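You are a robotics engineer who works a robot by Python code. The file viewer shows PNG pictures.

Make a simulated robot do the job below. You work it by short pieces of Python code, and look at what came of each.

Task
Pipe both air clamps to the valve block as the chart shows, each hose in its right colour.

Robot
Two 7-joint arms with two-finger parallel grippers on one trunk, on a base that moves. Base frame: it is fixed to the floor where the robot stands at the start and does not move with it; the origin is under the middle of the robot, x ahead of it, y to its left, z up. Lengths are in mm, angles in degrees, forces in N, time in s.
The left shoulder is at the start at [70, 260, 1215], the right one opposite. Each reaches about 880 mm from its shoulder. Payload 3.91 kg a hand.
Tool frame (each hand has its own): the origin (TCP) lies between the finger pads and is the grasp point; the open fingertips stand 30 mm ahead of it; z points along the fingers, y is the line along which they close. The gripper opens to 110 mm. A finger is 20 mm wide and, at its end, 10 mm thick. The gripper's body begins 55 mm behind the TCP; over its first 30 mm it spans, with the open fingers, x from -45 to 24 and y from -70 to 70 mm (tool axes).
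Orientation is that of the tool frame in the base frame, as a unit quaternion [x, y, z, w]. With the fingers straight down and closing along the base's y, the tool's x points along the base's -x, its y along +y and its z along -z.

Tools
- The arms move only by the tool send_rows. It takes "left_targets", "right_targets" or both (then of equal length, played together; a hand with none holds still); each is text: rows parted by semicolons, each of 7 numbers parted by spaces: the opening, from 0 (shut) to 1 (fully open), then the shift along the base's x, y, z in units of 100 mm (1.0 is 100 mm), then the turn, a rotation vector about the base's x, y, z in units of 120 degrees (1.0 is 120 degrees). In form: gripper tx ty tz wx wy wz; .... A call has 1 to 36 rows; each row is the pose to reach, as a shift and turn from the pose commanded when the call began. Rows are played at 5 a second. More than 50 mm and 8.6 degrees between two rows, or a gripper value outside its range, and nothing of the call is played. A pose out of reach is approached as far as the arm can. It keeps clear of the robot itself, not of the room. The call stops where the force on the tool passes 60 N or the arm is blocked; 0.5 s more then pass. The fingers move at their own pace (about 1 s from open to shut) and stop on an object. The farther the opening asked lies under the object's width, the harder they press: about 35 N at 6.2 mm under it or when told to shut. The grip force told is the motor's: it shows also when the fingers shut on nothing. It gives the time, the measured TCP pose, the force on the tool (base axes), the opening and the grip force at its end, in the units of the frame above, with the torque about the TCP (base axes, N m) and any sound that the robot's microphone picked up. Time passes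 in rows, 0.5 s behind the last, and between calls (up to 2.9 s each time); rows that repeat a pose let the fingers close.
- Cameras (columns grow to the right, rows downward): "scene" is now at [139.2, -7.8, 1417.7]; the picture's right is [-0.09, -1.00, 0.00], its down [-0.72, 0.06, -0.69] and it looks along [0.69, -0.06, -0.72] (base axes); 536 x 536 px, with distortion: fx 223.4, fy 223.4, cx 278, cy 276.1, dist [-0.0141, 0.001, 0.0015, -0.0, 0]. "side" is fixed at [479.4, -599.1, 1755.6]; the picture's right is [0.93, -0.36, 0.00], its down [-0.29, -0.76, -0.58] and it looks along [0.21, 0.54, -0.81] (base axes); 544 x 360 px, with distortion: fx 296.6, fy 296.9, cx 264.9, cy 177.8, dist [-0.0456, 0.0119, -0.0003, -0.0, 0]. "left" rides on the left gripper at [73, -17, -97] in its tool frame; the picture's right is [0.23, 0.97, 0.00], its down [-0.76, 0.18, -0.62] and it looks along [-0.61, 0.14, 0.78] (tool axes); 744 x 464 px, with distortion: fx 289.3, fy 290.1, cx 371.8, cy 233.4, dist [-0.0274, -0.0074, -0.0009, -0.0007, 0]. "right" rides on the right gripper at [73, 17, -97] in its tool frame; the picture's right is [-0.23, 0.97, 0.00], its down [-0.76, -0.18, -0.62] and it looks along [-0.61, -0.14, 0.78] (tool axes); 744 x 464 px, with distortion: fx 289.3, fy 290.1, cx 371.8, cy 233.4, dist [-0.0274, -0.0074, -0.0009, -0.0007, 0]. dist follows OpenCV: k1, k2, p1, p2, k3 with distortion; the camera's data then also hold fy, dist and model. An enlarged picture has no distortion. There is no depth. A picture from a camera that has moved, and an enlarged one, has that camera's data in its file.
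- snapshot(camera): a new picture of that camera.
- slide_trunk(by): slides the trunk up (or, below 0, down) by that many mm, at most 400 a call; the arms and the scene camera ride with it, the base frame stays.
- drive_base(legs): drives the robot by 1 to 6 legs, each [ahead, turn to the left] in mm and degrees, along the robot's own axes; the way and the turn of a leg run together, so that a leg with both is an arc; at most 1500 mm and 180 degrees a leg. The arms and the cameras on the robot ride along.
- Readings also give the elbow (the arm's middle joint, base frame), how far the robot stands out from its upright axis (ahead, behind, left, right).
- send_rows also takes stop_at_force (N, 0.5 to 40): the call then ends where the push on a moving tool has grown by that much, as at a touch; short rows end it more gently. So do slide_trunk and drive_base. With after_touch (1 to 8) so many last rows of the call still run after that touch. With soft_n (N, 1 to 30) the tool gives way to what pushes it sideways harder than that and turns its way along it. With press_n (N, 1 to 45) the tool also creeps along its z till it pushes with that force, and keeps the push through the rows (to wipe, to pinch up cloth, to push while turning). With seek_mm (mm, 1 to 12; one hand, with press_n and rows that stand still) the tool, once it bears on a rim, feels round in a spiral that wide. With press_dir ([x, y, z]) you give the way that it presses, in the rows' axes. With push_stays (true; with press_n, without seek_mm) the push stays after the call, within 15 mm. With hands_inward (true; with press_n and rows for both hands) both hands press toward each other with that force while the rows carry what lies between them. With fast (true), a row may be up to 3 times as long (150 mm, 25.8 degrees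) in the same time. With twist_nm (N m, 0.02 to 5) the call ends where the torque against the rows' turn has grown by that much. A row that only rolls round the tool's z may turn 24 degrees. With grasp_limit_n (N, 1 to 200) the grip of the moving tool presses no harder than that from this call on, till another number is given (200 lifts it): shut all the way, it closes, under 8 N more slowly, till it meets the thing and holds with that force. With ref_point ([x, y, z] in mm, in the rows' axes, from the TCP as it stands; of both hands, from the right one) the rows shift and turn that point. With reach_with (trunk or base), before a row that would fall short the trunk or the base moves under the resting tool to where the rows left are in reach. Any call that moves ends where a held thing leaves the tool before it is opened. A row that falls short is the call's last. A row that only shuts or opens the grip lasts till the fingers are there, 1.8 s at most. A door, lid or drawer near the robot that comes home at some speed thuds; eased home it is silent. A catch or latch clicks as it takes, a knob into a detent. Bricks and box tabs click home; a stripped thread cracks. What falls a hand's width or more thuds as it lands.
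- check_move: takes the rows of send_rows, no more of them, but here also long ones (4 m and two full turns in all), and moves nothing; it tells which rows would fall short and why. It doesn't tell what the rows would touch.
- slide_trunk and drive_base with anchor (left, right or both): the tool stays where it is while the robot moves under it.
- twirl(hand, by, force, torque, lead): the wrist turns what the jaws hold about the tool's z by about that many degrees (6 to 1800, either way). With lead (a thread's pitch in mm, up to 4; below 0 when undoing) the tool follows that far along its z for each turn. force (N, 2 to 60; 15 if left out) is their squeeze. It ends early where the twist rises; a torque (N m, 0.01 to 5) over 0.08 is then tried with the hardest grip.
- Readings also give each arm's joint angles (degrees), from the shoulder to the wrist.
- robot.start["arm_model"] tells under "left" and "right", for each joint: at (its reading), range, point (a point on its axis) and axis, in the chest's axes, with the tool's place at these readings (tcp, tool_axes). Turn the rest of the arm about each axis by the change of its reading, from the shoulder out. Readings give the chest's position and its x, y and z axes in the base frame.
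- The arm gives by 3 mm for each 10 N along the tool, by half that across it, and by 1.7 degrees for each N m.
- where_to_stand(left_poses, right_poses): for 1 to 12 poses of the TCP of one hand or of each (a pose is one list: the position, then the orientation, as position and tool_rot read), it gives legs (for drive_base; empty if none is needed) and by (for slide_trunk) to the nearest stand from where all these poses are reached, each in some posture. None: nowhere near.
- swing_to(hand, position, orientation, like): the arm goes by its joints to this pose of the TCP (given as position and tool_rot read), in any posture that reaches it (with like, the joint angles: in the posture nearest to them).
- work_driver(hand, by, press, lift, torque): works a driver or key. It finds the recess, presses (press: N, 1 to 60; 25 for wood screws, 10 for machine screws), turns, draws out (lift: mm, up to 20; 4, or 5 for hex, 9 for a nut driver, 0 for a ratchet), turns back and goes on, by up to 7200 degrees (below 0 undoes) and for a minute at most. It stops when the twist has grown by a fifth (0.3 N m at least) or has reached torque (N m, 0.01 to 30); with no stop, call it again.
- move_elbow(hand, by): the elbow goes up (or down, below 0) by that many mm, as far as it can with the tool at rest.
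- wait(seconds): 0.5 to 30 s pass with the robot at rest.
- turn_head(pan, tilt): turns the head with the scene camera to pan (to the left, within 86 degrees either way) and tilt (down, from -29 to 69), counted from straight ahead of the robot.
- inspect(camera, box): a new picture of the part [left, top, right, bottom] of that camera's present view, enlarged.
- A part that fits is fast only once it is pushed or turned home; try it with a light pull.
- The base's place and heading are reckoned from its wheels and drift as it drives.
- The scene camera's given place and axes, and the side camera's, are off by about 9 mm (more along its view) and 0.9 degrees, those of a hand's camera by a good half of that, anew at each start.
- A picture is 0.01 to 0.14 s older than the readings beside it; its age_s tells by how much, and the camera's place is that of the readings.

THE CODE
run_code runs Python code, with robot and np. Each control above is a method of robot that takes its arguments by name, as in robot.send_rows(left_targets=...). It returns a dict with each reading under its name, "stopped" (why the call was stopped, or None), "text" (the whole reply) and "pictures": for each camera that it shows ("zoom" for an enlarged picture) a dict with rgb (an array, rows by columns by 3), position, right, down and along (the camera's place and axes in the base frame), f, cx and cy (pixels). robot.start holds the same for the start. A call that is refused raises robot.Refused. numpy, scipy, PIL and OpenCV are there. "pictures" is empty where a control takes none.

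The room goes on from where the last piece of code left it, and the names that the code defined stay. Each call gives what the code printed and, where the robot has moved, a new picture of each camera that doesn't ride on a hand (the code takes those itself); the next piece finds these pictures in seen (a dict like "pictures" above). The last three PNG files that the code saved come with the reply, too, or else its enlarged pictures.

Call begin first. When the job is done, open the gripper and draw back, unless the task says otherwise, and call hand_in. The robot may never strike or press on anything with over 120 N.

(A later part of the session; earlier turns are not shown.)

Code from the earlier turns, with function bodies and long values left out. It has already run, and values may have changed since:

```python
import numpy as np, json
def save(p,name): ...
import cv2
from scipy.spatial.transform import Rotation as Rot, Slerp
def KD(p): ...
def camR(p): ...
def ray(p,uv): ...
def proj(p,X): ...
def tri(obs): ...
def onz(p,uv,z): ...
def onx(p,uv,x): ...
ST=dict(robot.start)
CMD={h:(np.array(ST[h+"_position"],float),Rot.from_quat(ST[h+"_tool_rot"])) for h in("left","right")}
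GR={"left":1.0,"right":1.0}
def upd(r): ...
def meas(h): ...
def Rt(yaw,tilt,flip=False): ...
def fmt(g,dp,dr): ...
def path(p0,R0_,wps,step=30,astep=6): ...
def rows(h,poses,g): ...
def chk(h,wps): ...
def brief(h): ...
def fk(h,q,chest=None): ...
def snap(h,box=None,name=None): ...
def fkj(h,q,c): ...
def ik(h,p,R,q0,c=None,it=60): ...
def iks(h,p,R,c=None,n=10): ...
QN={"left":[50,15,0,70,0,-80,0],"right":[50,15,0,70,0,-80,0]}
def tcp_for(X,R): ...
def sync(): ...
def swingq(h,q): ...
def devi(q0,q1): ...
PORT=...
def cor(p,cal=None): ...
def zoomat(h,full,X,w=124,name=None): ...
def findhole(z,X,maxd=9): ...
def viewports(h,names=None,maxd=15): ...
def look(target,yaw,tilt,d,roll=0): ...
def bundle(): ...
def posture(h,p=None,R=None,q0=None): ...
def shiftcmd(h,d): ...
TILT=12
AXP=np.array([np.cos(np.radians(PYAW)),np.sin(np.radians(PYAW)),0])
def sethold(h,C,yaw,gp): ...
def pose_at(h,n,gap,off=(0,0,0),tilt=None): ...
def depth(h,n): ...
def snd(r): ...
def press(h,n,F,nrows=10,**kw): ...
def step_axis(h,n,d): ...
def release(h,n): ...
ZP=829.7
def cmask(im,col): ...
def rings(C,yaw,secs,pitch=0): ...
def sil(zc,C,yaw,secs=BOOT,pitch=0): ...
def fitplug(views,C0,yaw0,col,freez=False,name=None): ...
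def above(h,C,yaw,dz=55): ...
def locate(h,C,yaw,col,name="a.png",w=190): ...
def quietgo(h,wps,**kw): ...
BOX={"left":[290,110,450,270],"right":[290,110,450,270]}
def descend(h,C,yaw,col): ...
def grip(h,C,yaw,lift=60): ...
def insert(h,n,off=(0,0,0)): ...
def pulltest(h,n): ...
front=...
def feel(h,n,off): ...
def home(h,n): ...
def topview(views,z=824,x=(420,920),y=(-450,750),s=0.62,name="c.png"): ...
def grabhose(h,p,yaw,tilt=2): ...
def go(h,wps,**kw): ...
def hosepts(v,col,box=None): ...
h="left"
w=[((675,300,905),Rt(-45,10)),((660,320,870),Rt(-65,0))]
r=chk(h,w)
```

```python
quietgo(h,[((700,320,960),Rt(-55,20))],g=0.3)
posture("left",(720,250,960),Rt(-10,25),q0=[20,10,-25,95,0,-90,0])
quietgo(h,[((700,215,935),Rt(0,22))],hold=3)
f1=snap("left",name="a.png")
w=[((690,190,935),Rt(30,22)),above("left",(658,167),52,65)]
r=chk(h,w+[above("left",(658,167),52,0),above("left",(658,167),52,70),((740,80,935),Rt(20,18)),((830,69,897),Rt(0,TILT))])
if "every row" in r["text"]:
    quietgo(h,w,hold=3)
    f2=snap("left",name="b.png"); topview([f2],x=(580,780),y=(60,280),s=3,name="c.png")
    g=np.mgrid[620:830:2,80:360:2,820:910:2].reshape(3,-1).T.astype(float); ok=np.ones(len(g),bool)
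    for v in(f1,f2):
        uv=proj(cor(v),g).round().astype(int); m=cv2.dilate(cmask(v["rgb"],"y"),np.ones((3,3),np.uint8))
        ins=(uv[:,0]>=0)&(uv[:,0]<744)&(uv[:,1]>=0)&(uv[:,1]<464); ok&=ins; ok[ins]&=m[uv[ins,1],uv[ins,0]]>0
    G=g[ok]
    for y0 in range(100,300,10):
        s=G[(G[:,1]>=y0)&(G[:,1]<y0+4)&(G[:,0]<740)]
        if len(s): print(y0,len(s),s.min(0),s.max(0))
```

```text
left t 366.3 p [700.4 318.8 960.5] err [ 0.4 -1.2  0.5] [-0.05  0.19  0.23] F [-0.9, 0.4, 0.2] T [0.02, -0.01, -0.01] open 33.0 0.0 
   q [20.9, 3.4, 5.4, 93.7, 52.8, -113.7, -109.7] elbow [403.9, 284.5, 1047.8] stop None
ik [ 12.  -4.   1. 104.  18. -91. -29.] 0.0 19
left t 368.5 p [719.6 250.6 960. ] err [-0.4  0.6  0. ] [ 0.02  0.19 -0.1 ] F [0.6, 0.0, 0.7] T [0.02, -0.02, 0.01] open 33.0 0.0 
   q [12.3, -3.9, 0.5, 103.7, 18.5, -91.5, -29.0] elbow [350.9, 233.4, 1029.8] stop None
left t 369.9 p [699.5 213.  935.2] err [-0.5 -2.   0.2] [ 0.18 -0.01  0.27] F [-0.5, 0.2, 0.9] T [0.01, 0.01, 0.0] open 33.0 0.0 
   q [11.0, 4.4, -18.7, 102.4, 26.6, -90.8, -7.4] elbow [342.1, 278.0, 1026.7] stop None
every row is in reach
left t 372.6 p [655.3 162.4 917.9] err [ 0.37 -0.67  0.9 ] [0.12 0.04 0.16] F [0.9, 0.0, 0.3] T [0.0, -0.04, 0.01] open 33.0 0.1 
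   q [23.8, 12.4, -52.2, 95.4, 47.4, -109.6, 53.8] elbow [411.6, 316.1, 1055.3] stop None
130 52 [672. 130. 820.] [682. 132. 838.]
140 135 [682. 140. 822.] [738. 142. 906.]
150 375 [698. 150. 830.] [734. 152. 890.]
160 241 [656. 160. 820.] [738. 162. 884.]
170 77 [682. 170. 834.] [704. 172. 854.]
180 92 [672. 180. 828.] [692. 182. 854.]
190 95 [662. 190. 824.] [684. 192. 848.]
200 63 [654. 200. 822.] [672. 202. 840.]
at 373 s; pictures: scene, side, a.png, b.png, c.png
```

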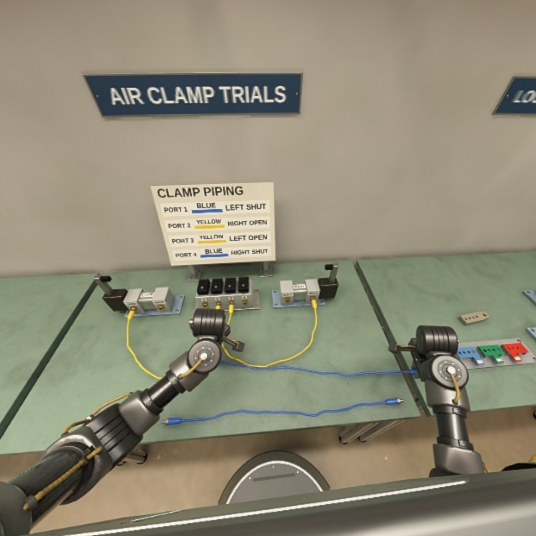

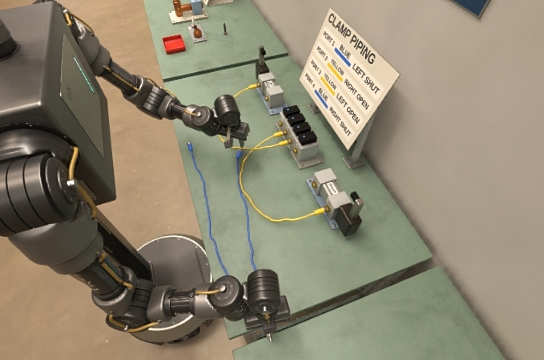

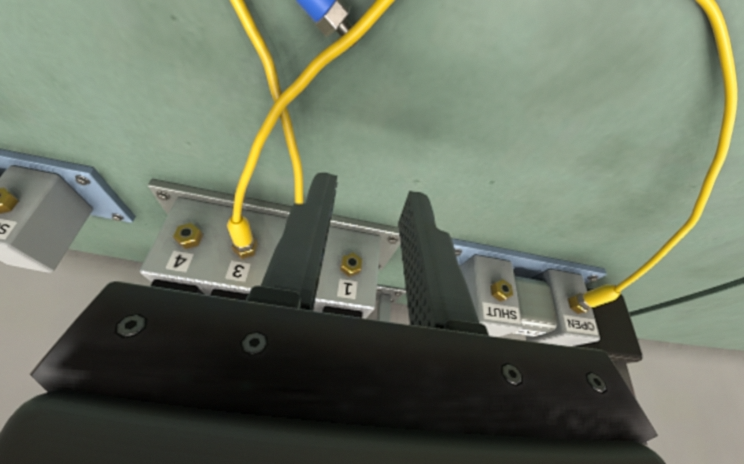

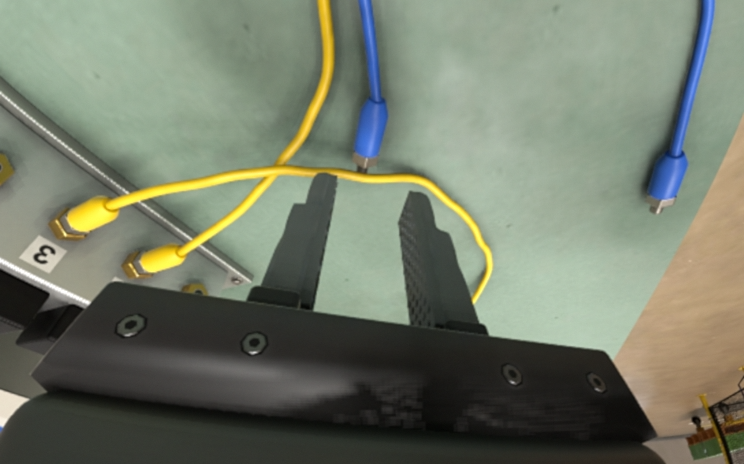

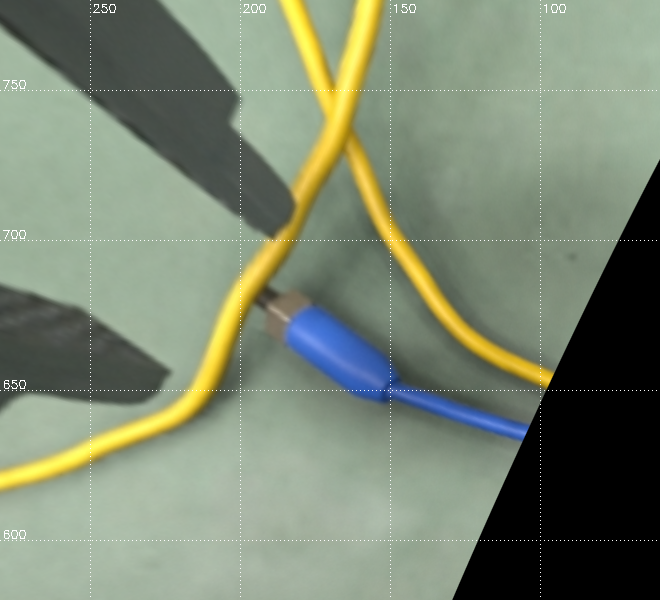

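```python
C,yaw,f=locate("left",(658,167,ZP),52,"b")
GR["left"]=0.28
o=descend("left",C,yaw,"b")
if o:
    C,yaw=o
    quietgo(h,[(None,None)],g=0.0,hold=4,grasp_limit_n=200)
    p,R=CMD[h]; pm=meas(h)[0]; sethold(h,C,yaw,(np.r_[(p[:2]+pm[:2])/2,852.0],R))
    snap(h,BOX[h],"b.png")
    if 13.5<ST[h+"_opening"]<17:
        a=np.array([np.cos(np.radians(yaw)),np.sin(np.radians(yaw)),0])
        quietgo(h,[(p+[0,0,2],None),(p+[0,0,3]-25*a+[-10,8,0],None)],step=3)
        quietgo(h,[(CMD[h][0]+[0,0,55],None)],step=8,hold=2)
        snap(h,BOX[h],"c.png")
```

```text
plug [660.5  164.21 829.7 ] yaw 54.4 mis 0.054
left t 374.3 p [657.7 160.1 865.7] err [ 0.11 -0.06 -0.3 ] [ 0.09  0.18 -0.16] F [-1.3, 0.2, 0.7] T [0.01, -0.01, 0.0] open 31.1 0.1 
   q [19.6, 7.0, -46.4, 85.5, 47.8, -99.4, 50.2] elbow [391.0, 282.4, 1044.4] stop None
plug [660.05 163.58 829.7 ] yaw 54.2 mis 0.044
left t 375.2 p [656.5 159.1 860. ] err [-0.63 -0.43  0.  ] [0.09 0.18 0.03] F [1.1, 0.8, -0.6] T [-0.02, -0.01, -0.01] open 31.1 0.1 
   q [19.0, 6.3, -45.4, 84.4, 47.5, -98.0, 49.6] elbow [387.1, 280.0, 1040.4] stop None
left t 378.0 p [657.7 159.2 852.1] err [0. 0. 0.] [0. 0. 0.] F [0.9, 0.3, 0.9] T [-0.02, 0.01, 0.04] open 31.1 0.0 
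   q [18.3, 5.2, -44.0, 82.8, 47.1, -96.0, 48.8] elbow [382.5, 269.8, 1037.5] stop stopped in row 11 (left hand): the force on the tool changed by as much as was asked; the commanded pose now lies on the row's line, as far along as the tool got
  >> stopped in row 11 (left hand): the force on the tool changed by as much as was asked; the commanded pose now lies on the row's line, as far along as the tool got
touch z 852.1
left t 378.4 p [655.5 160.  852.4] err [-1.63  0.47 -0.5 ] [0.14 0.07 0.02] F [-0.8, 0.7, 0.4] T [0.0, 0.01, -0.02] open 31.1 0.0 
   q [18.3, 5.5, -44.3, 83.1, 47.2, -96.3, 49.0] elbow [381.9, 272.4, 1038.0] stop None
left t 380.0 p [655.6 159.9 852.4] err [-1.53  0.37 -0.5 ] [0.14 0.07 0.02] F [0.6, 0.7, -0.2] T [-0.02, -0.01, 0.0] open 15.2 34.6 
   q [18.3, 5.4, -44.3, 83.1, 47.2, -96.3, 49.0] elbow [381.9, 272.4, 1038.0] stop None
tip in tool [-32.82   0.    29.77]
left t 382.6 p [631.2 146.2 855.3] err [-1.31 -1.06 -0.6 ] [0.14 0.07 0.02] F [-0.3, 0.5, -1.5] T [0.0, 0.03, -0.01] open 15.2 34.9 
   q [17.9, 7.8, -50.7, 87.5, 49.2, -99.2, 53.5] elbow [379.6, 286.7, 1036.4] stop None
left t 384.5 p [631.8 147.5 910.4] err [-0.71  0.24 -0.5 ] [0.14 0.07 0.02] F [0.5, -0.4, 0.1] T [0.0, -0.04, 0.02] open 15.2 35.1 
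   q [23.5, 13.1, -57.3, 97.4, 48.4, -110.6, 60.3] elbow [406.7, 320.8, 1054.2] stop None
at 385 s; pictures: scene, side, a.png, b.png, c.png
```

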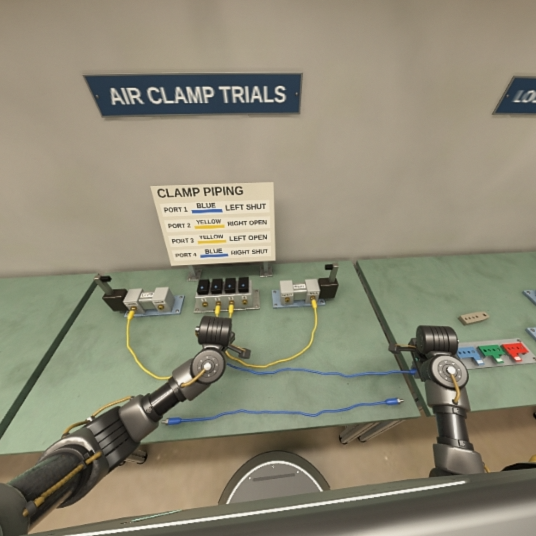

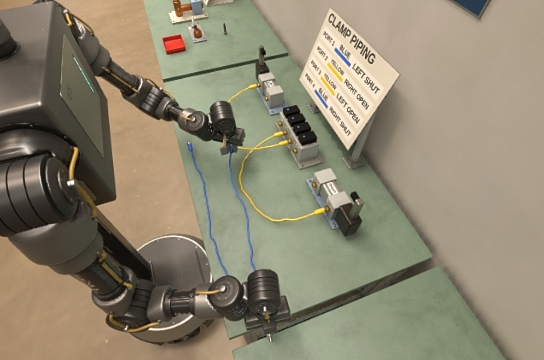

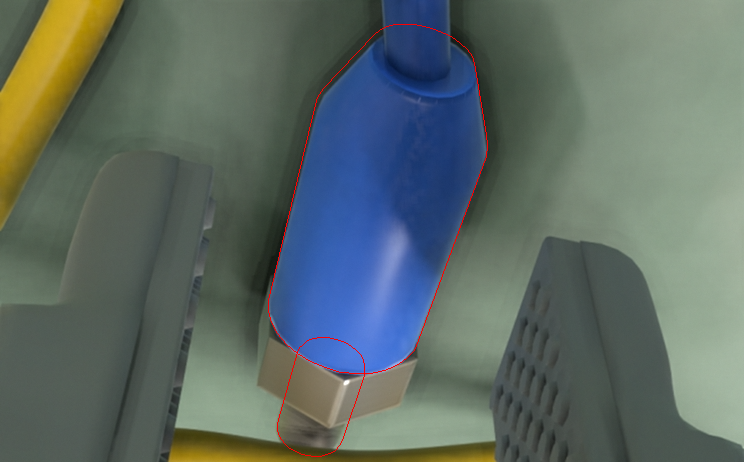

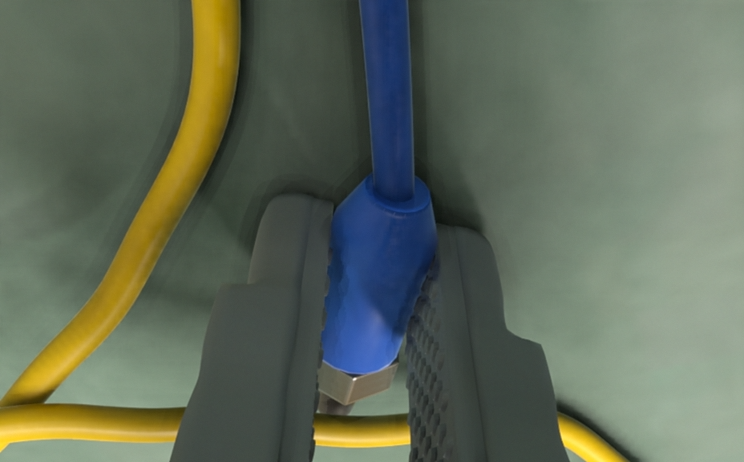

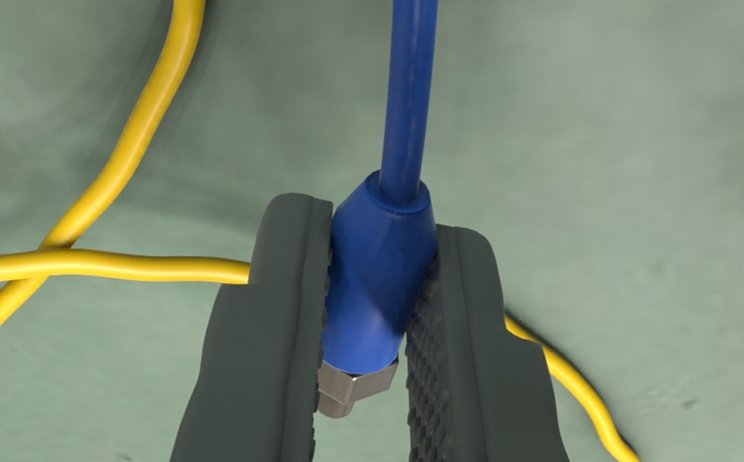

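```python
def go2(wl,wr,n=12,hold=1,**kw):
    def seg(h,wps):
        out=[];p0,R0_=CMD[h]
        for p1,R1 in wps:
            p1=np.array(p1,float);rv=(R1*R0_.inv()).as_rotvec()
            out+=[(p0+(p1-p0)*i/n,Rot.from_rotvec(rv*i/n)*R0_) for i in range(1,n+1)];p0,R0_=p1,R1
        return out+[out[-1]]*hold
    a,b=seg("left",wl),seg("right",wr)
    args=dict(left_targets=rows("left",a,GR["left"]),right_targets=rows("right",b,GR["right"]))
    c=robot.check_move(**args)["text"]; print(c)
    if "fall short" in c: return None
    r=upd(robot.send_rows(**args,**kw)); CMD["left"],CMD["right"]=a[-1],b[-1]
    if r["stopped"] or "out of reach" in r["text"]: sync()
    brief("left");brief("right");snd(r); return r
r=go2([((720,115,945),Rt(30,22)),pose_at("left","4",40,(0,0,14))],[((660,-400,945),Rt(-65,20)),((735,-320,940),Rt(-35,18))],n=14)
if r and not r["stopped"] and "out of reach" not in r["text"]:
    front("left","4",12,(0,0,1.3))
snap("scene",[130,270,400,440],"c.png")
```

```text
every row is in reach
left t 390.7 p [778.8  68.7 912.1] err [ 1.29 -1.15  0.58] [ 0.22 -0.06  0.19] F [1.1, 0.4, 0.3] T [-0.02, -0.03, 0.01] open 15.2 34.7 
   q [30.0, -9.4, -24.3, 67.0, 15.0, -87.2, 10.0] elbow [452.7, 187.0, 1083.1] stop None
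right t 390.7 p [ 733.9 -321.1  941.2] err [-1.1 -1.1  1.2] [-0.04 -0.58 -0.1 ] F [0.4, 0.7, -0.1] T [-0.04, 0.02, 0.01] open 15.3 34.8 
   q [18.1, 7.8, 0.6, 93.0, -23.1, -96.1, 55.8] elbow [387.6, -313.4, 1045.2] stop None
left t 392.6 p [804.1  67.9 898.9] err [-1.4  -1.36  0.08] [ 0.22 -0.06  0.19] F [0.5, -0.1, -1.2] T [0.01, -0.01, 0.0] open 15.2 35.0 
   q [34.6, -11.5, -20.6, 55.8, 13.0, -80.8, 9.6] elbow [473.9, 175.1, 1105.5] stop None
depth [-13.35  -1.18   1.42]
at 393 s; pictures: scene, side, a.png, c.png
```

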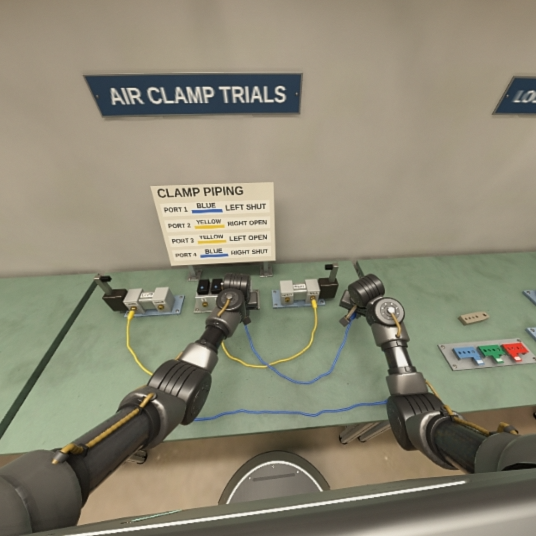

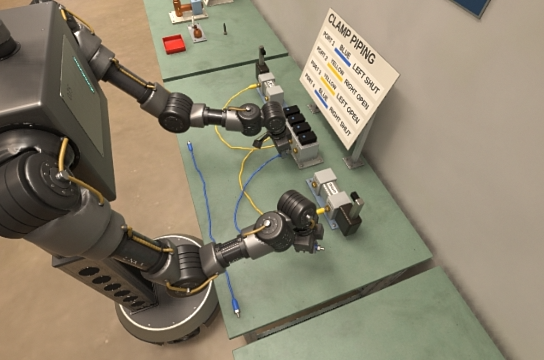

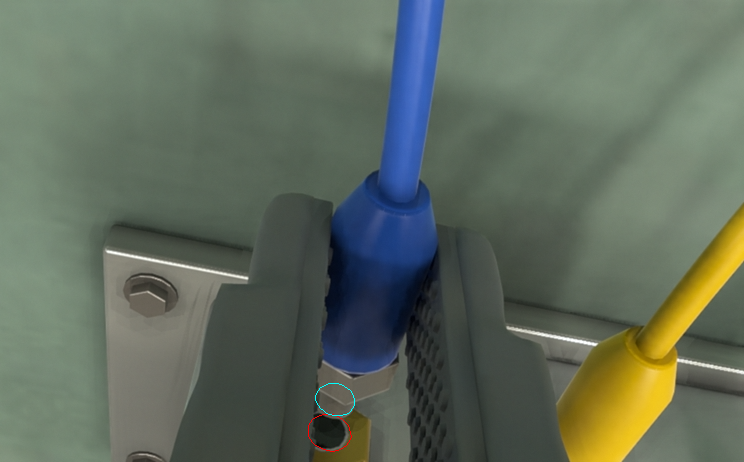

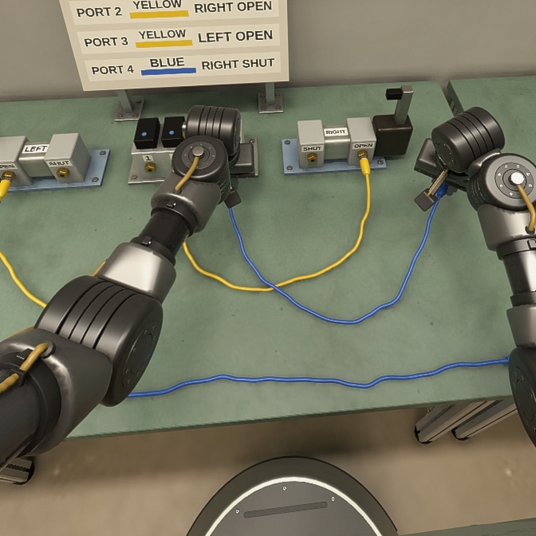

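```python
d=feel("left","4",(0,0.1,1.4))
```

```text
left t 393.4 p [812.2  69.  898.6] err [ 0.7  -0.23 -0.32] [0.21 0.06 0.3 ] F [0.3, 0.1, 0.0] T [-0.01, -0.01, 0.03] open 15.2 35.4 
   q [35.8, -11.8, -19.8, 53.8, 12.6, -79.9, 9.5] elbow [481.7, 172.3, 1109.8] stop None
left t 396.5 p [819.5  68.2 899.8] err [0. 0. 0.] [0. 0. 0.] F [-1.1, -2.5, -0.3] T [-0.04, 0.01, -0.04] open 15.2 34.7 
   q [37.7, -12.3, -18.2, 50.2, 11.4, -78.3, 9.1] elbow [493.3, 166.9, 1119.2] stop stopped in row 13 (left hand): the force on the tool changed by as much as was asked; the commanded pose now lies on the row's line, as far along as the tool got
  >> stopped in row 13 (left hand): the force on the tool changed by as much as was asked; the commanded pose now lies on the row's line, as far along as the tool got
first touch depth [ 1.86 -1.    2.01]
at 396 s; pictures: scene, side, a.png
```

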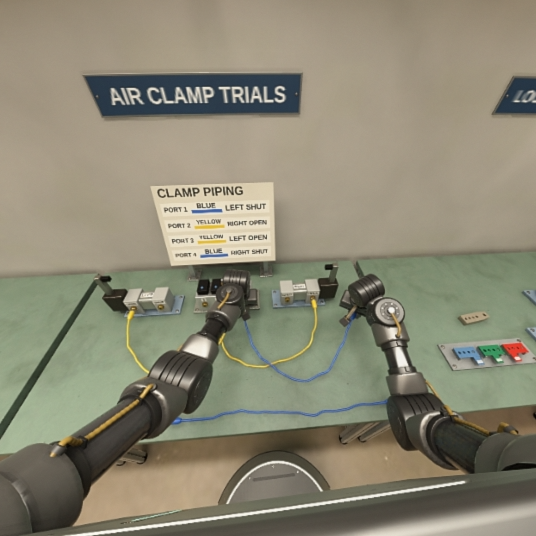

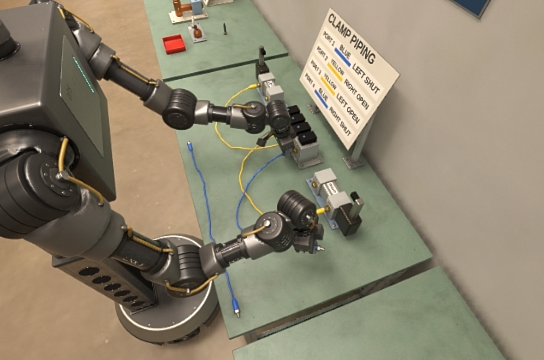

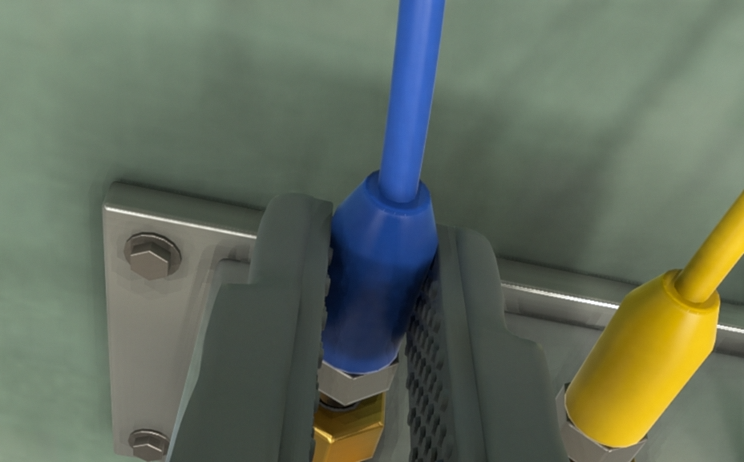

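```python
quietgo("left",[(CMD["left"][0]+[0,-0.4,0],None)],hold=1)
ok=home("left","4")
if ok:
    release("left","4")
    quietgo("left",[((750,120,965),Rt(0,25))],g=1.0,hold=3)
    f=snap("left"); zoomat("left",f,PORT["4"]-15*AXP+[0,25,0],200,"c.png")
```

```text
left t 396.9 p [819.5  68.2 899.8] err [0.  0.4 0. ] [0. 0. 0.] F [-0.2, -1.9, 0.7] T [-0.05, 0.0, -0.07] open 15.2 35.1 
   q [37.6, -12.3, -18.3, 50.3, 11.4, -78.4, 9.2] elbow [492.3, 167.0, 1115.8] stop None
left t 399.5 p [829.8  69.3 899.2] err [0. 0. 0.] [0. 0. 0.] F [-17.1, -0.5, 2.5] T [0.02, 0.23, 0.02] open 15.2 34.8 
   q [40.7, -13.1, -16.7, 44.3, 10.5, -76.0, 9.5] elbow [497.2, 168.2, 1132.8] stop None
  >> heard: snap
depth [11.95  0.56  1.1 ]
left t 400.7 p [830.   69.2 899.1] err [0. 0. 0.] [0. 0. 0.] F [-25.6, 0.2, 4.7] T [0.05, 0.34, 0.08] open 15.2 35.2 
   q [41.4, -13.3, -16.4, 42.8, 10.3, -75.7, 9.6] elbow [507.9, 162.6, 1137.3] stop None
depth [12.06  0.45  0.85]
snap True travel 10.203695034509826
step -3.0 F [-16.4, -0.5, 2.7] depth [12.05  0.56  0.8 ] None
step -3.0 F [-12.2, 1.3, 1.3] depth [12.19  0.47  0.93] None
step -3.0 F [-4.0, -1.5, -0.3] depth [11.56 -1.42  0.56] None
step -1.5 F [-0.2, -0.7, -2.1] depth [11.46 -1.32  0.56] None
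step -1.5 F [2.2, -1.0, -1.9] depth [11.56 -1.3   0.62] None
step -1.0 F [7.1, -2.2, -3.4] depth [11.4  -1.38  0.6 ] None
holds True
step 1.5 F [2.3, -1.6, -2.5] depth [11.5  -1.45  0.7 ] None
left t 408.2 p [827.9  68.7 898.7] err [-1.   1.1  0.6] [ 0.18 -0.    0.48] F [0.1, 0.4, -0.4] T [0.02, 0.0, 0.0] open 28.1 0.0 
   q [39.0, -12.7, -17.6, 47.6, 11.2, -76.7, 9.5] elbow [495.4, 168.3, 1123.0] stop None
left t 409.5 p [820.7  69.2 929.3] err [-0.2  1.6  1.2] [ 0.07 -0.    0.47] F [0.7, -0.2, -0.5] T [0.01, 0.04, 0.02] open 28.1 0.0 
   q [37.2, -11.6, -19.8, 56.8, 12.8, -84.0, 9.1] elbow [490.2, 173.9, 1115.0] stop None
left t 410.7 p [788.   69.2 969.1] err [-2.9  1.6  1. ] [ 0.18 -0.12  0.48] F [0.6, 0.7, 0.2] T [-0.01, -0.01, -0.01] open 28.1 0.0 
   q [33.2, -8.8, -24.9, 72.7, 15.2, -95.5, 10.2] elbow [468.6, 186.0, 1094.9] stop None
left t 412.3 p [749.7 121.1 964.9] err [-0.3  1.1 -0.1] [0.21 0.18 0.63] F [0.6, 0.2, 0.7] T [-0.07, 0.0, 0.0] open 109.8 0.1 
   q [22.1, 2.2, -31.2, 93.7, 17.9, -90.4, 13.7] elbow [409.7, 257.6, 1049.8] stop None
at 412 s; pictures: scene, side, a.png, b.png, c.png
```

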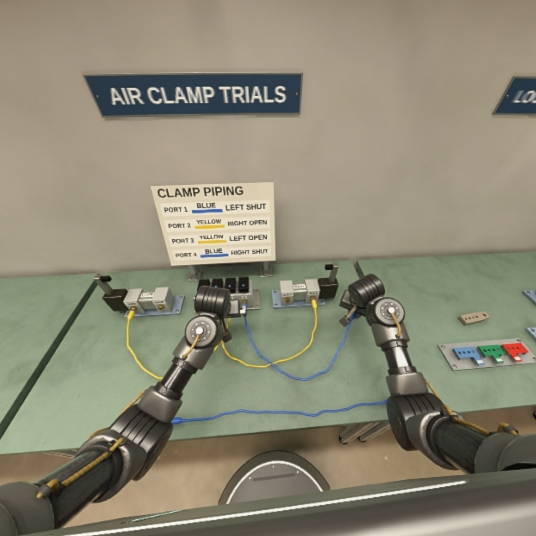

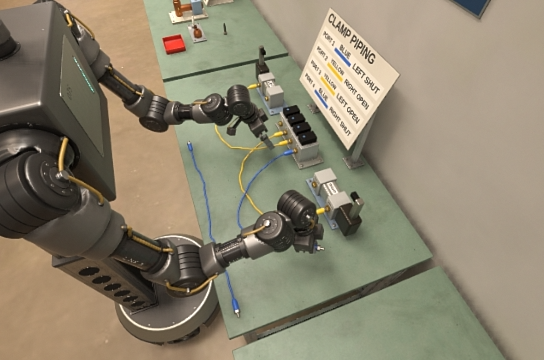

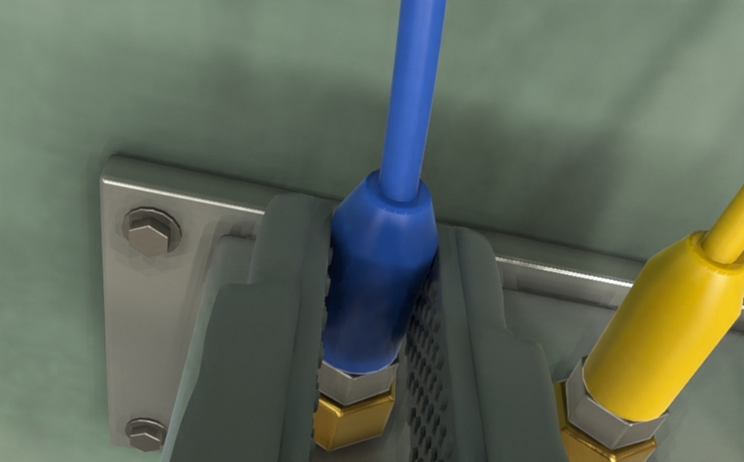

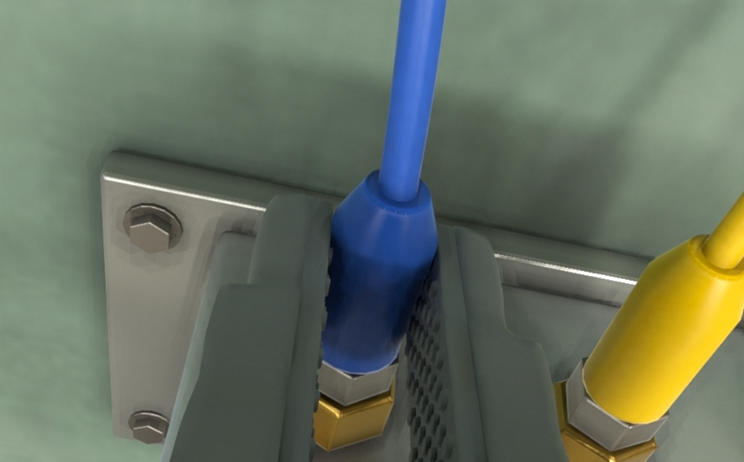

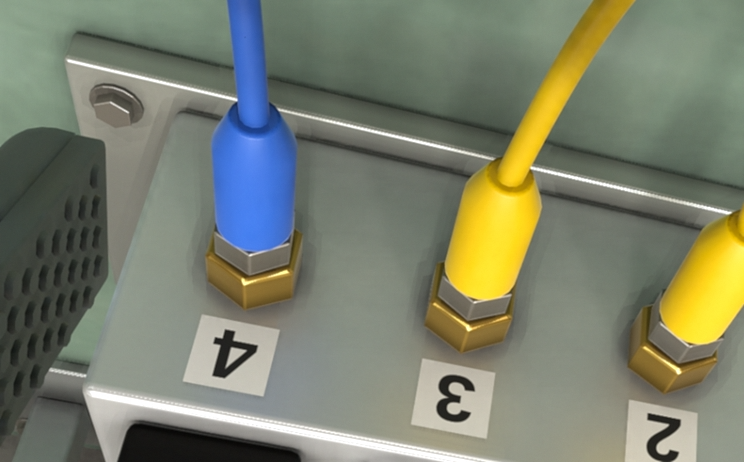

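```python
quietgo("left",[((730,330,975),Rt(10,25))])
w=[((775,-250,950),Rt(-25,16)),((780,-110,940),Rt(-3,TILT)),pose_at("right","Rs",22,(0,0,6))]
r=chk("right",w)
if "every row" in r["text"]:
    quietgo("right",w,step=12,astep=4)
    front("right","Rs",12,(0,0,0))
    G2b=snap("right",[290,120,450,280],"b.png")
snap("scene",[130,270,400,440],"c.png")
```

```text
left t 414.4 p [728.9 331.6 976.3] err [-1.1  1.6  1.3] [-0.23  0.17  0.53] F [-0.7, 0.2, 0.4] T [0.04, 0.0, -0.03] open 109.8 0.0 
   q [14.2, 4.8, 1.6, 103.2, 14.8, -93.0, -5.9] elbow [367.6, 290.9, 1033.3] stop None
every row is in reach
right t 419.5 p [ 792.7 -100.9  904.1] err [-1.87 -0.23  0.96] [ 0.63 -0.29 -0.46] F [-0.1, 0.5, -0.1] T [0.03, 0.02, 0.0] open 15.3 34.6 
   q [33.1, -4.2, -17.9, 63.5, -25.2, -83.8, 45.0] elbow [472.7, -222.9, 1089.9] stop None
right t 420.6 p [ 802.2 -101.2  898.3] err [-2.37 -0.32  1.16] [ 0.63 -0.41 -0.46] F [0.8, 0.6, 0.5] T [-0.01, -0.02, -0.02] open 15.3 35.3 
   q [34.8, -4.1, -18.8, 59.4, -24.2, -81.1, 44.5] elbow [481.1, -223.5, 1096.0] stop None
depth [-14.21  -0.42   1.41]
at 421 s; pictures: scene, side, a.png, b.png, c.png
```

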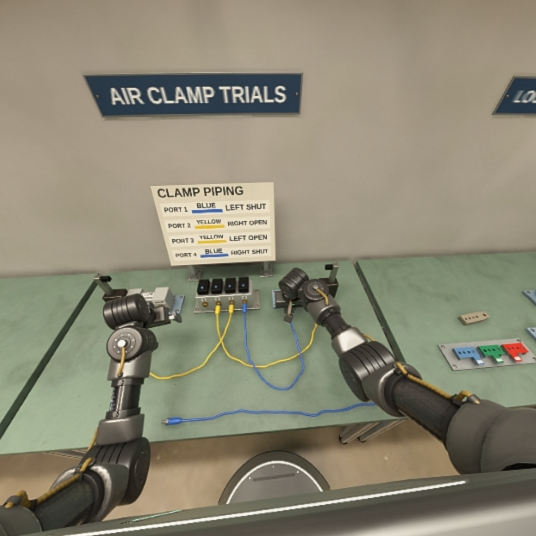

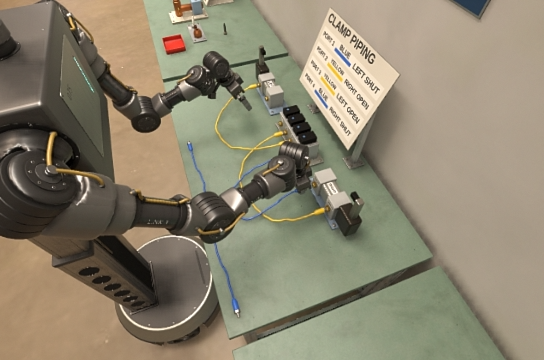

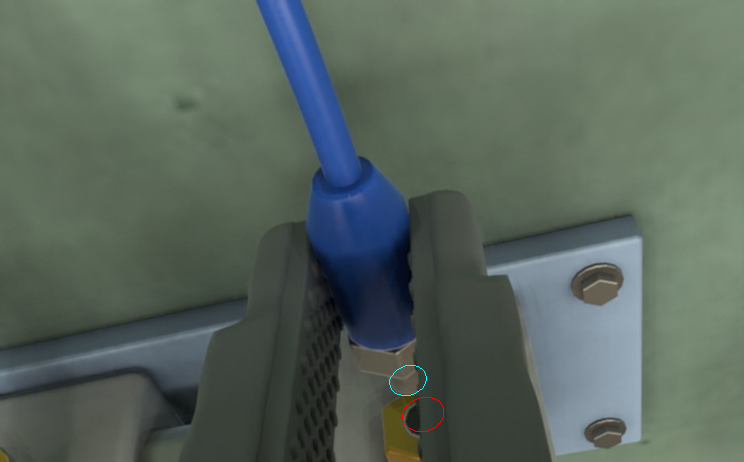

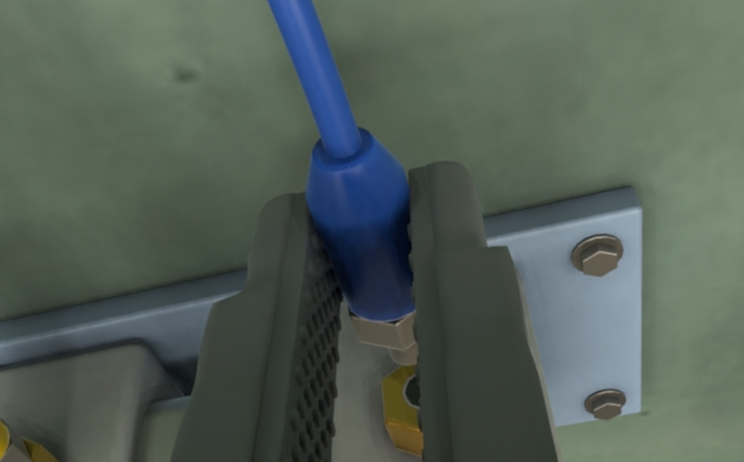

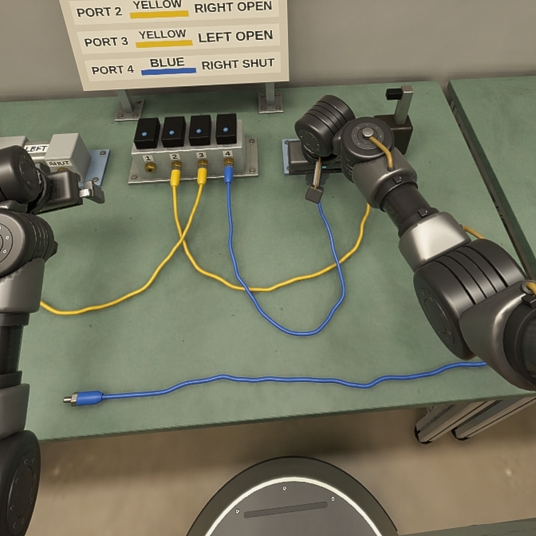

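```python
d=feel("right","Rs",(0,0.3,0))
```

```text
right t 421.6 p [ 808.7 -102.6  898.2] err [-1.87 -1.89  1.06] [ 0.63 -0.41 -0.46] F [0.6, 0.4, 0.0] T [0.03, 0.02, 0.0] open 15.3 34.6 
   q [36.0, -4.2, -18.8, 57.5, -23.9, -80.3, 44.2] elbow [485.5, -221.9, 1102.9] stop None
right t 425.0 p [ 819.5 -101.4  899.2] err [0. 0. 0.] [0. 0. 0.] F [-1.3, 2.5, 1.1] T [0.0, -0.04, 0.09] open 15.3 35.5 
   q [38.0, -4.5, -19.1, 53.7, -23.1, -78.3, 43.4] elbow [497.2, -220.4, 1113.4] stop stopped in row 14 (right hand): the force on the tool changed by as much as was asked; the commanded pose now lies on the row's line, as far along as the tool got
  >> stopped in row 14 (right hand): the force on the tool changed by as much as was asked; the commanded pose now lies on the row's line, as far along as the tool got
first touch depth [ 3.13 -0.12  2.39]
at 425 s; pictures: scene, side, a.png
```

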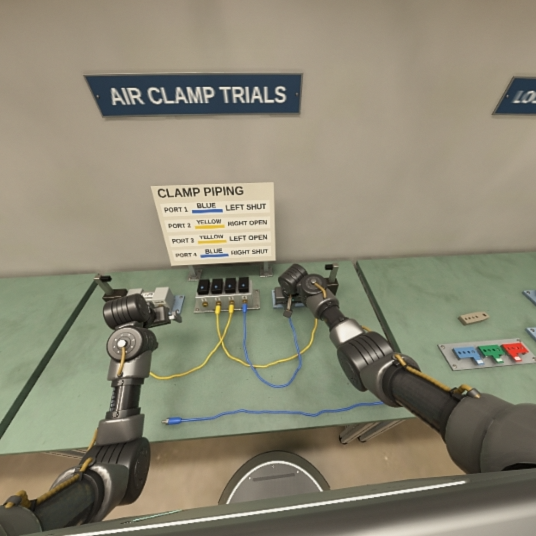

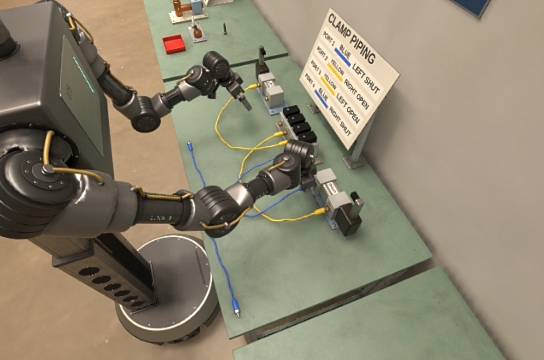

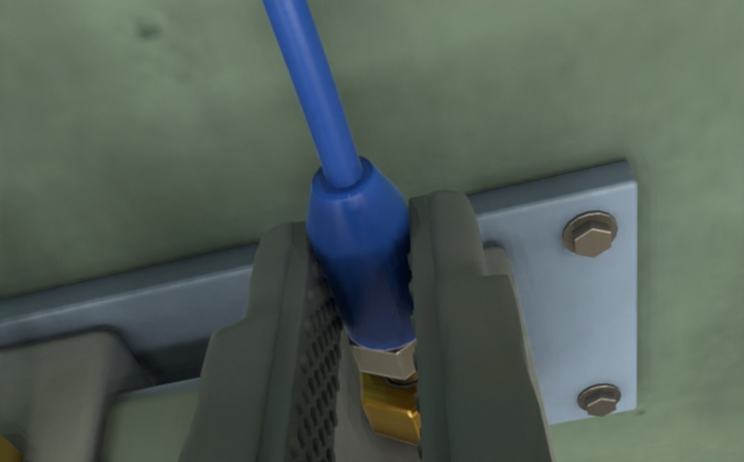

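```python
quietgo("right",[(CMD["right"][0]+[0,0.5,0.2],None)],hold=1)
ok=home("right","Rs")
if ok:
    release("right","Rs")
    quietgo("right",[((750,-150,965),Rt(0,25))],g=1.0,hold=3)
    f=snap("right"); zoomat("right",f,PORT["Rs"]-15*AXP+[0,-50,0],260,"c.png")
```

```text
right t 425.4 p [ 819.5 -101.4  899.2] err [ 0.  -0.5 -0.2] [0. 0. 0.] F [-1.1, 1.9, 1.8] T [0.09, -0.1, 0.07] open 15.3 35.1 
   q [38.0, -4.4, -19.1, 53.8, -23.1, -78.3, 43.4] elbow [495.2, -220.3, 1110.3] stop None
right t 428.0 p [ 827.  -102.2  898.1] err [0. 0. 0.] [0. 0. 0.] F [-18.9, 1.9, 5.5] T [0.02, 0.18, 0.13] open 15.3 35.3 
   q [41.0, -5.0, -19.3, 48.0, -22.3, -76.2, 42.1] elbow [509.1, -219.2, 1125.6] stop None
  >> heard: snap
depth [10.43 -0.71  0.92]
right t 429.4 p [ 827.3 -102.3  898.1] err [0. 0. 0.] [0. 0. 0.] F [-24.5, 2.8, 5.6] T [0.1, 0.37, 0.1] open 15.3 35.0 
   q [41.3, -5.2, -19.1, 47.3, -22.3, -76.2, 42.0] elbow [514.3, -214.8, 1125.1] stop None
depth [10.55 -0.81  0.62]
snap True travel 7.414513608083965
step -3.0 F [-16.2, 2.1, 5.2] depth [10.58 -0.83  0.74] None
step -3.0 F [-9.7, 1.7, 4.3] depth [10.52 -0.81  0.77] None
step -1.5 F [-5.7, 0.6, 3.1] depth [10.52 -0.83  0.67] None
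step -1.5 F [-2.5, 1.8, 2.7] depth [10.41 -0.93  0.72] None
step -1.5 F [-2.2, 1.3, 2.5] depth [11.79 -0.83  1.67] None
step -1.5 F [4.5, 1.4, 2.2] depth [11.72 -0.78  1.79] None
step -1.0 F [7.8, 1.5, 2.8] depth [11.67 -0.73  1.77] None
holds True
step 1.5 F [3.3, 2.4, 1.4] depth [11.68 -0.81  1.71] None
right t 437.8 p [ 826.  -102.   897.1] err [-1.9  0.3 -1.2] [ 0.25  0.57 -0.09] F [-0.1, 0.5, 0.0] T [-0.01, 0.01, 0.02] open 28.6 0.0 
   q [39.7, -4.8, -19.1, 50.7, -22.5, -77.0, 42.5] elbow [504.4, -220.7, 1120.1] stop None
right t 439.1 p [ 819.6 -102.9  926.4] err [-0.3 -0.6 -1.9] [0.23 0.57 0.03] F [-0.7, 0.4, 0.8] T [0.02, 0.01, -0.02] open 28.6 0.0 
   q [37.7, -5.2, -15.9, 59.0, -25.1, -84.1, 42.8] elbow [495.8, -218.5, 1111.4] stop None
right t 440.5 p [ 789.2 -101.   966. ] err [-0.7  1.3 -2.3] [ 0.25  0.57 -0.09] F [0.1, -0.9, -0.5] T [-0.01, 0.02, 0.02] open 28.6 0.2 
   q [32.4, -7.5, -10.7, 74.4, -28.3, -96.2, 42.2] elbow [466.2, -206.6, 1089.9] stop None
right t 441.8 p [ 748.8 -149.2  963.9] err [-1.2  0.8 -1.1] [ 0.02  0.29 -0.11] F [0.2, -0.3, -0.1] T [0.02, 0.01, 0.0] open 109.6 0.1 
   q [20.2, 0.9, -13.8, 94.8, -30.1, -90.2, 44.1] elbow [401.1, -258.6, 1045.1] stop None
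at 442 s; pictures: scene, side, a.png, b.png, c.png
```

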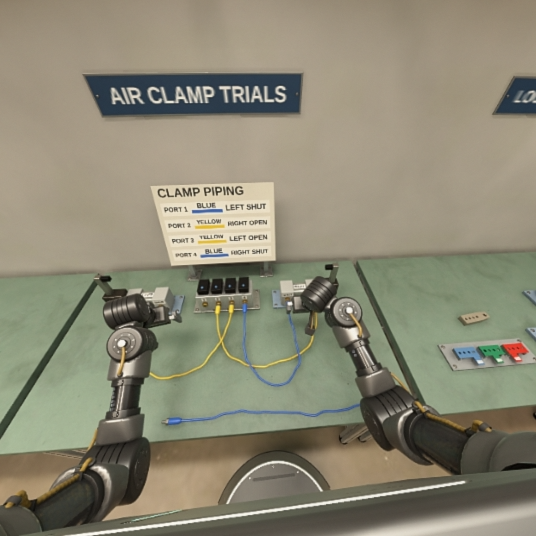

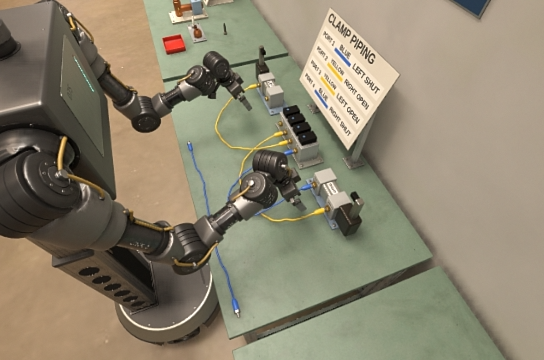

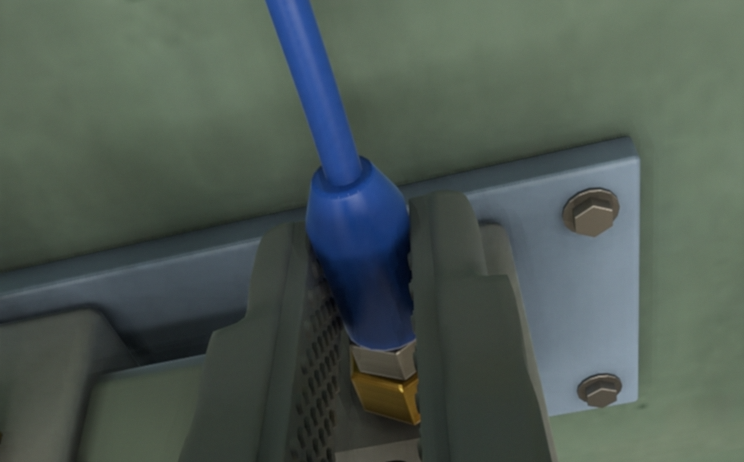

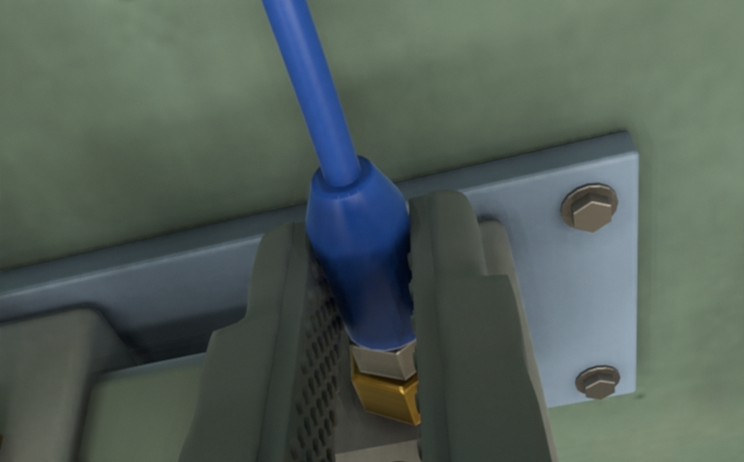

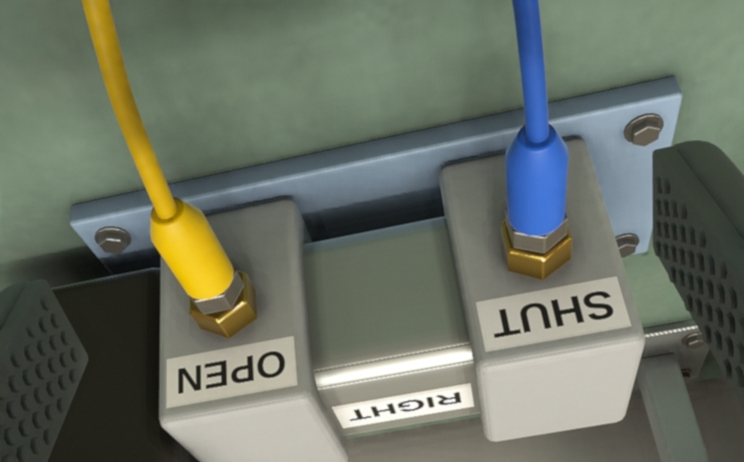

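```python
sc=snap("scene"); print(onz(sc,(173,421),ZP))
wl=[((690,330,930),Rt(70,20)),above("left",(487,284),90,30)]
wr=[((690,-300,930),Rt(-70,20)),above("right",(476,-378),-90,30)]
chk("left",wl+[above("left",(487,284),90,0),above("left",(487,284),90,25),((560,400,900),Rt(90,TILT)),((600,760,900),Rt(90,TILT)),((600,760,852),Rt(90,TILT))])
chk("right",wr+[above("right",(476,-378),-90,0),above("right",(476,-378),-90,25),((540,-260,900),Rt(-90,TILT)),((570,0,910),Rt(-90,TILT)),((585,135,900),Rt(-85,TILT)),((585,135,852),Rt(-85,TILT))])
chk("left",[((690,250,930),Rt(-60,20)),above("left",(585,130),-85,40),above("left",(585,130),-85,0),above("left",(585,130),-85,40),((720,200,940),Rt(-45,18)),((830,224,897),Rt(0,TILT))])
for hh,X,yw in(("left",(487,284),90),("right",(476,-378),-90),("right",(585,130),-85),("left",(585,130),-85)):
    for dz in(0,30):
        q,e,m=ik(hh,*above(hh,X,yw,dz),QN[hh]);print(hh,X,dz,q.round(),round(e,1),round(m))
```

```text
[484.01 286.12 829.7 ]
every row is in reach
right hand would fall short: row 6, 7, 8 (row 6: joint 6 at its end (1 is at the shoulder); short by 176.0 mm and 0.0 degrees; no clear posture reaches the last pose from here; it does with the tool turned by [30.0, 3.0, 0.0] degrees about the base axes; with reach_with the robot looks for a place from which the rows are in reach)
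every row is in reach
left (487, 284) 0 [  -8.   22.  -31.  114.   22. -103.  102.] 0.0 12
left (487, 284) 30 [  -7.   24.  -30.  119.   20. -108.  104.] 0.0 7
right (476, -378) 0 [-16.  19. -10. 114.  26. -98.  79.] 0.0 17
right (476, -378) 30 [ -16.   21.  -10.  119.   24. -104.   82.] 0.0 11
right (585, 130) 0 [ 26. -23. -54.  48.   6. -93. 136.] 39.3 0
right (585, 130) 30 [ 26. -23. -56.  55.  11. -99. 132.] 25.3 0
left (585, 130) 0 [  0.  -9.  -9.  99.  19. -98. -95.] 0.0 14
left (585, 130) 30 [   2.   -5.  -16.  103.   30. -104.  -98.] 0.0 11
at 442 s; pictures: scene, side
```

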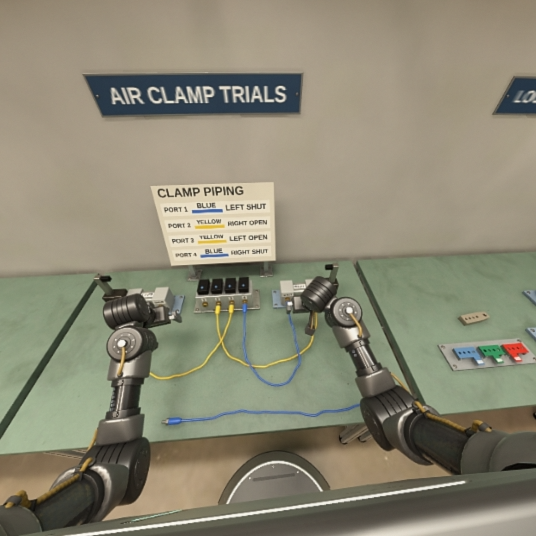

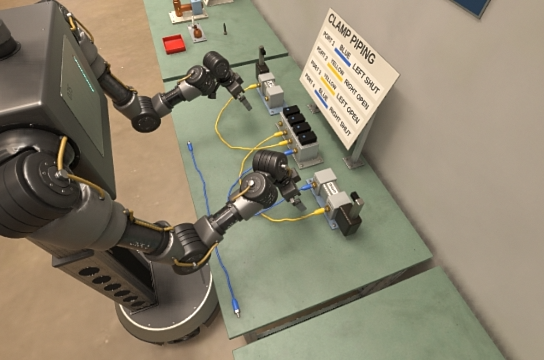

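```python
for X in((480,85),(500,85),(520,85),(500,130)):
    for dz in(0,30):
        q,e,m=ik("left",*above("left",X,-90,dz),QN["left"]);print(X,dz,q.round(),round(e,1),round(m),fkj("left",q,np.array(ST["chest position"]))[3][3].round())
    chk("left",[((690,250,930),Rt(-60,20)),((600,160,900),Rt(-90,15)),above("left",X,-90,30),above("left",X,-90,0),above("left",X,-90,30),((620,130,920),Rt(-80,18)),((720,200,940),Rt(-45,18)),((830,224,897),Rt(0,TILT))])
for tl in(-10,-20,-30):
    for X in((585,130,852),(575,100,852),(585,130,900)):
        q,e,m=ik("right",np.array(X,float),Rt(-85,tl),QN["right"]);print(tl,X,q.round(),round(e,1),round(m))
```

```text
(480, 85) 0 [-12.  -3. -26. 110.  26. -96. -91.] 0.0 19 [ 190.  224. 1017.]
(480, 85) 30 [  -9.    1.  -33.  115.   31. -102.  -88.] 0.0 13 [ 208.  250. 1014.]
every row is in reach
(500, 85) 0 [-10.  -5. -24. 108.  25. -97. -92.] 0.0 18 [ 208.  215. 1016.]
(500, 85) 30 [  -7.   -0.  -31.  113.   31. -103.  -90.] 0.0 12 [ 224.  240. 1013.]
every row is in reach
(520, 85) 0 [ -7.  -6. -22. 105.  24. -97. -93.] 0.0 17 [ 225.  207. 1016.]
(520, 85) 30 [  -5.   -2.  -28.  110.   31. -103.  -92.] 0.0 12 [ 240.  231. 1013.]
every row is in reach
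(500, 130) 0 [ -10.   -4.  -19.  110.   32.  -99. -104.] 0.0 16 [ 203.  225. 1016.]
(500, 130) 30 [  -9.    1.  -24.  115.   34. -105.  -99.] 0.0 10 [ 214.  251. 1013.]
every row is in reach
-10 (585, 130, 852) [ 15. -21. -35.  67.  -7. -85. 131.] 0.0 2
-10 (575, 100, 852) [ 11. -18. -35.  74.   2. -88. 121.] 0.0 5
-10 (585, 130, 900) [ 14. -22. -39.  75.  11. -94. 117.] 0.0 1
-20 (585, 130, 852) [ 12. -22. -23.  69. -25. -80. 137.] 0.0 1
-20 (575, 100, 852) [  7. -21. -20.  77. -19. -84. 127.] 0.0 2
-20 (585, 130, 900) [  9. -23. -26.  79.   1. -90. 114.] 25.9 0
-30 (585, 130, 852) [ 12. -21. -13.  67. -45. -73. 147.] 0.0 2
-30 (575, 100, 852) [  7. -23.  -6.  74. -47. -79. 140.] 0.0 0
-30 (585, 130, 900) [  4. -23. -11.  83.  -7. -89. 106.] 100.0 0
at 442 s; pictures: scene, side
```

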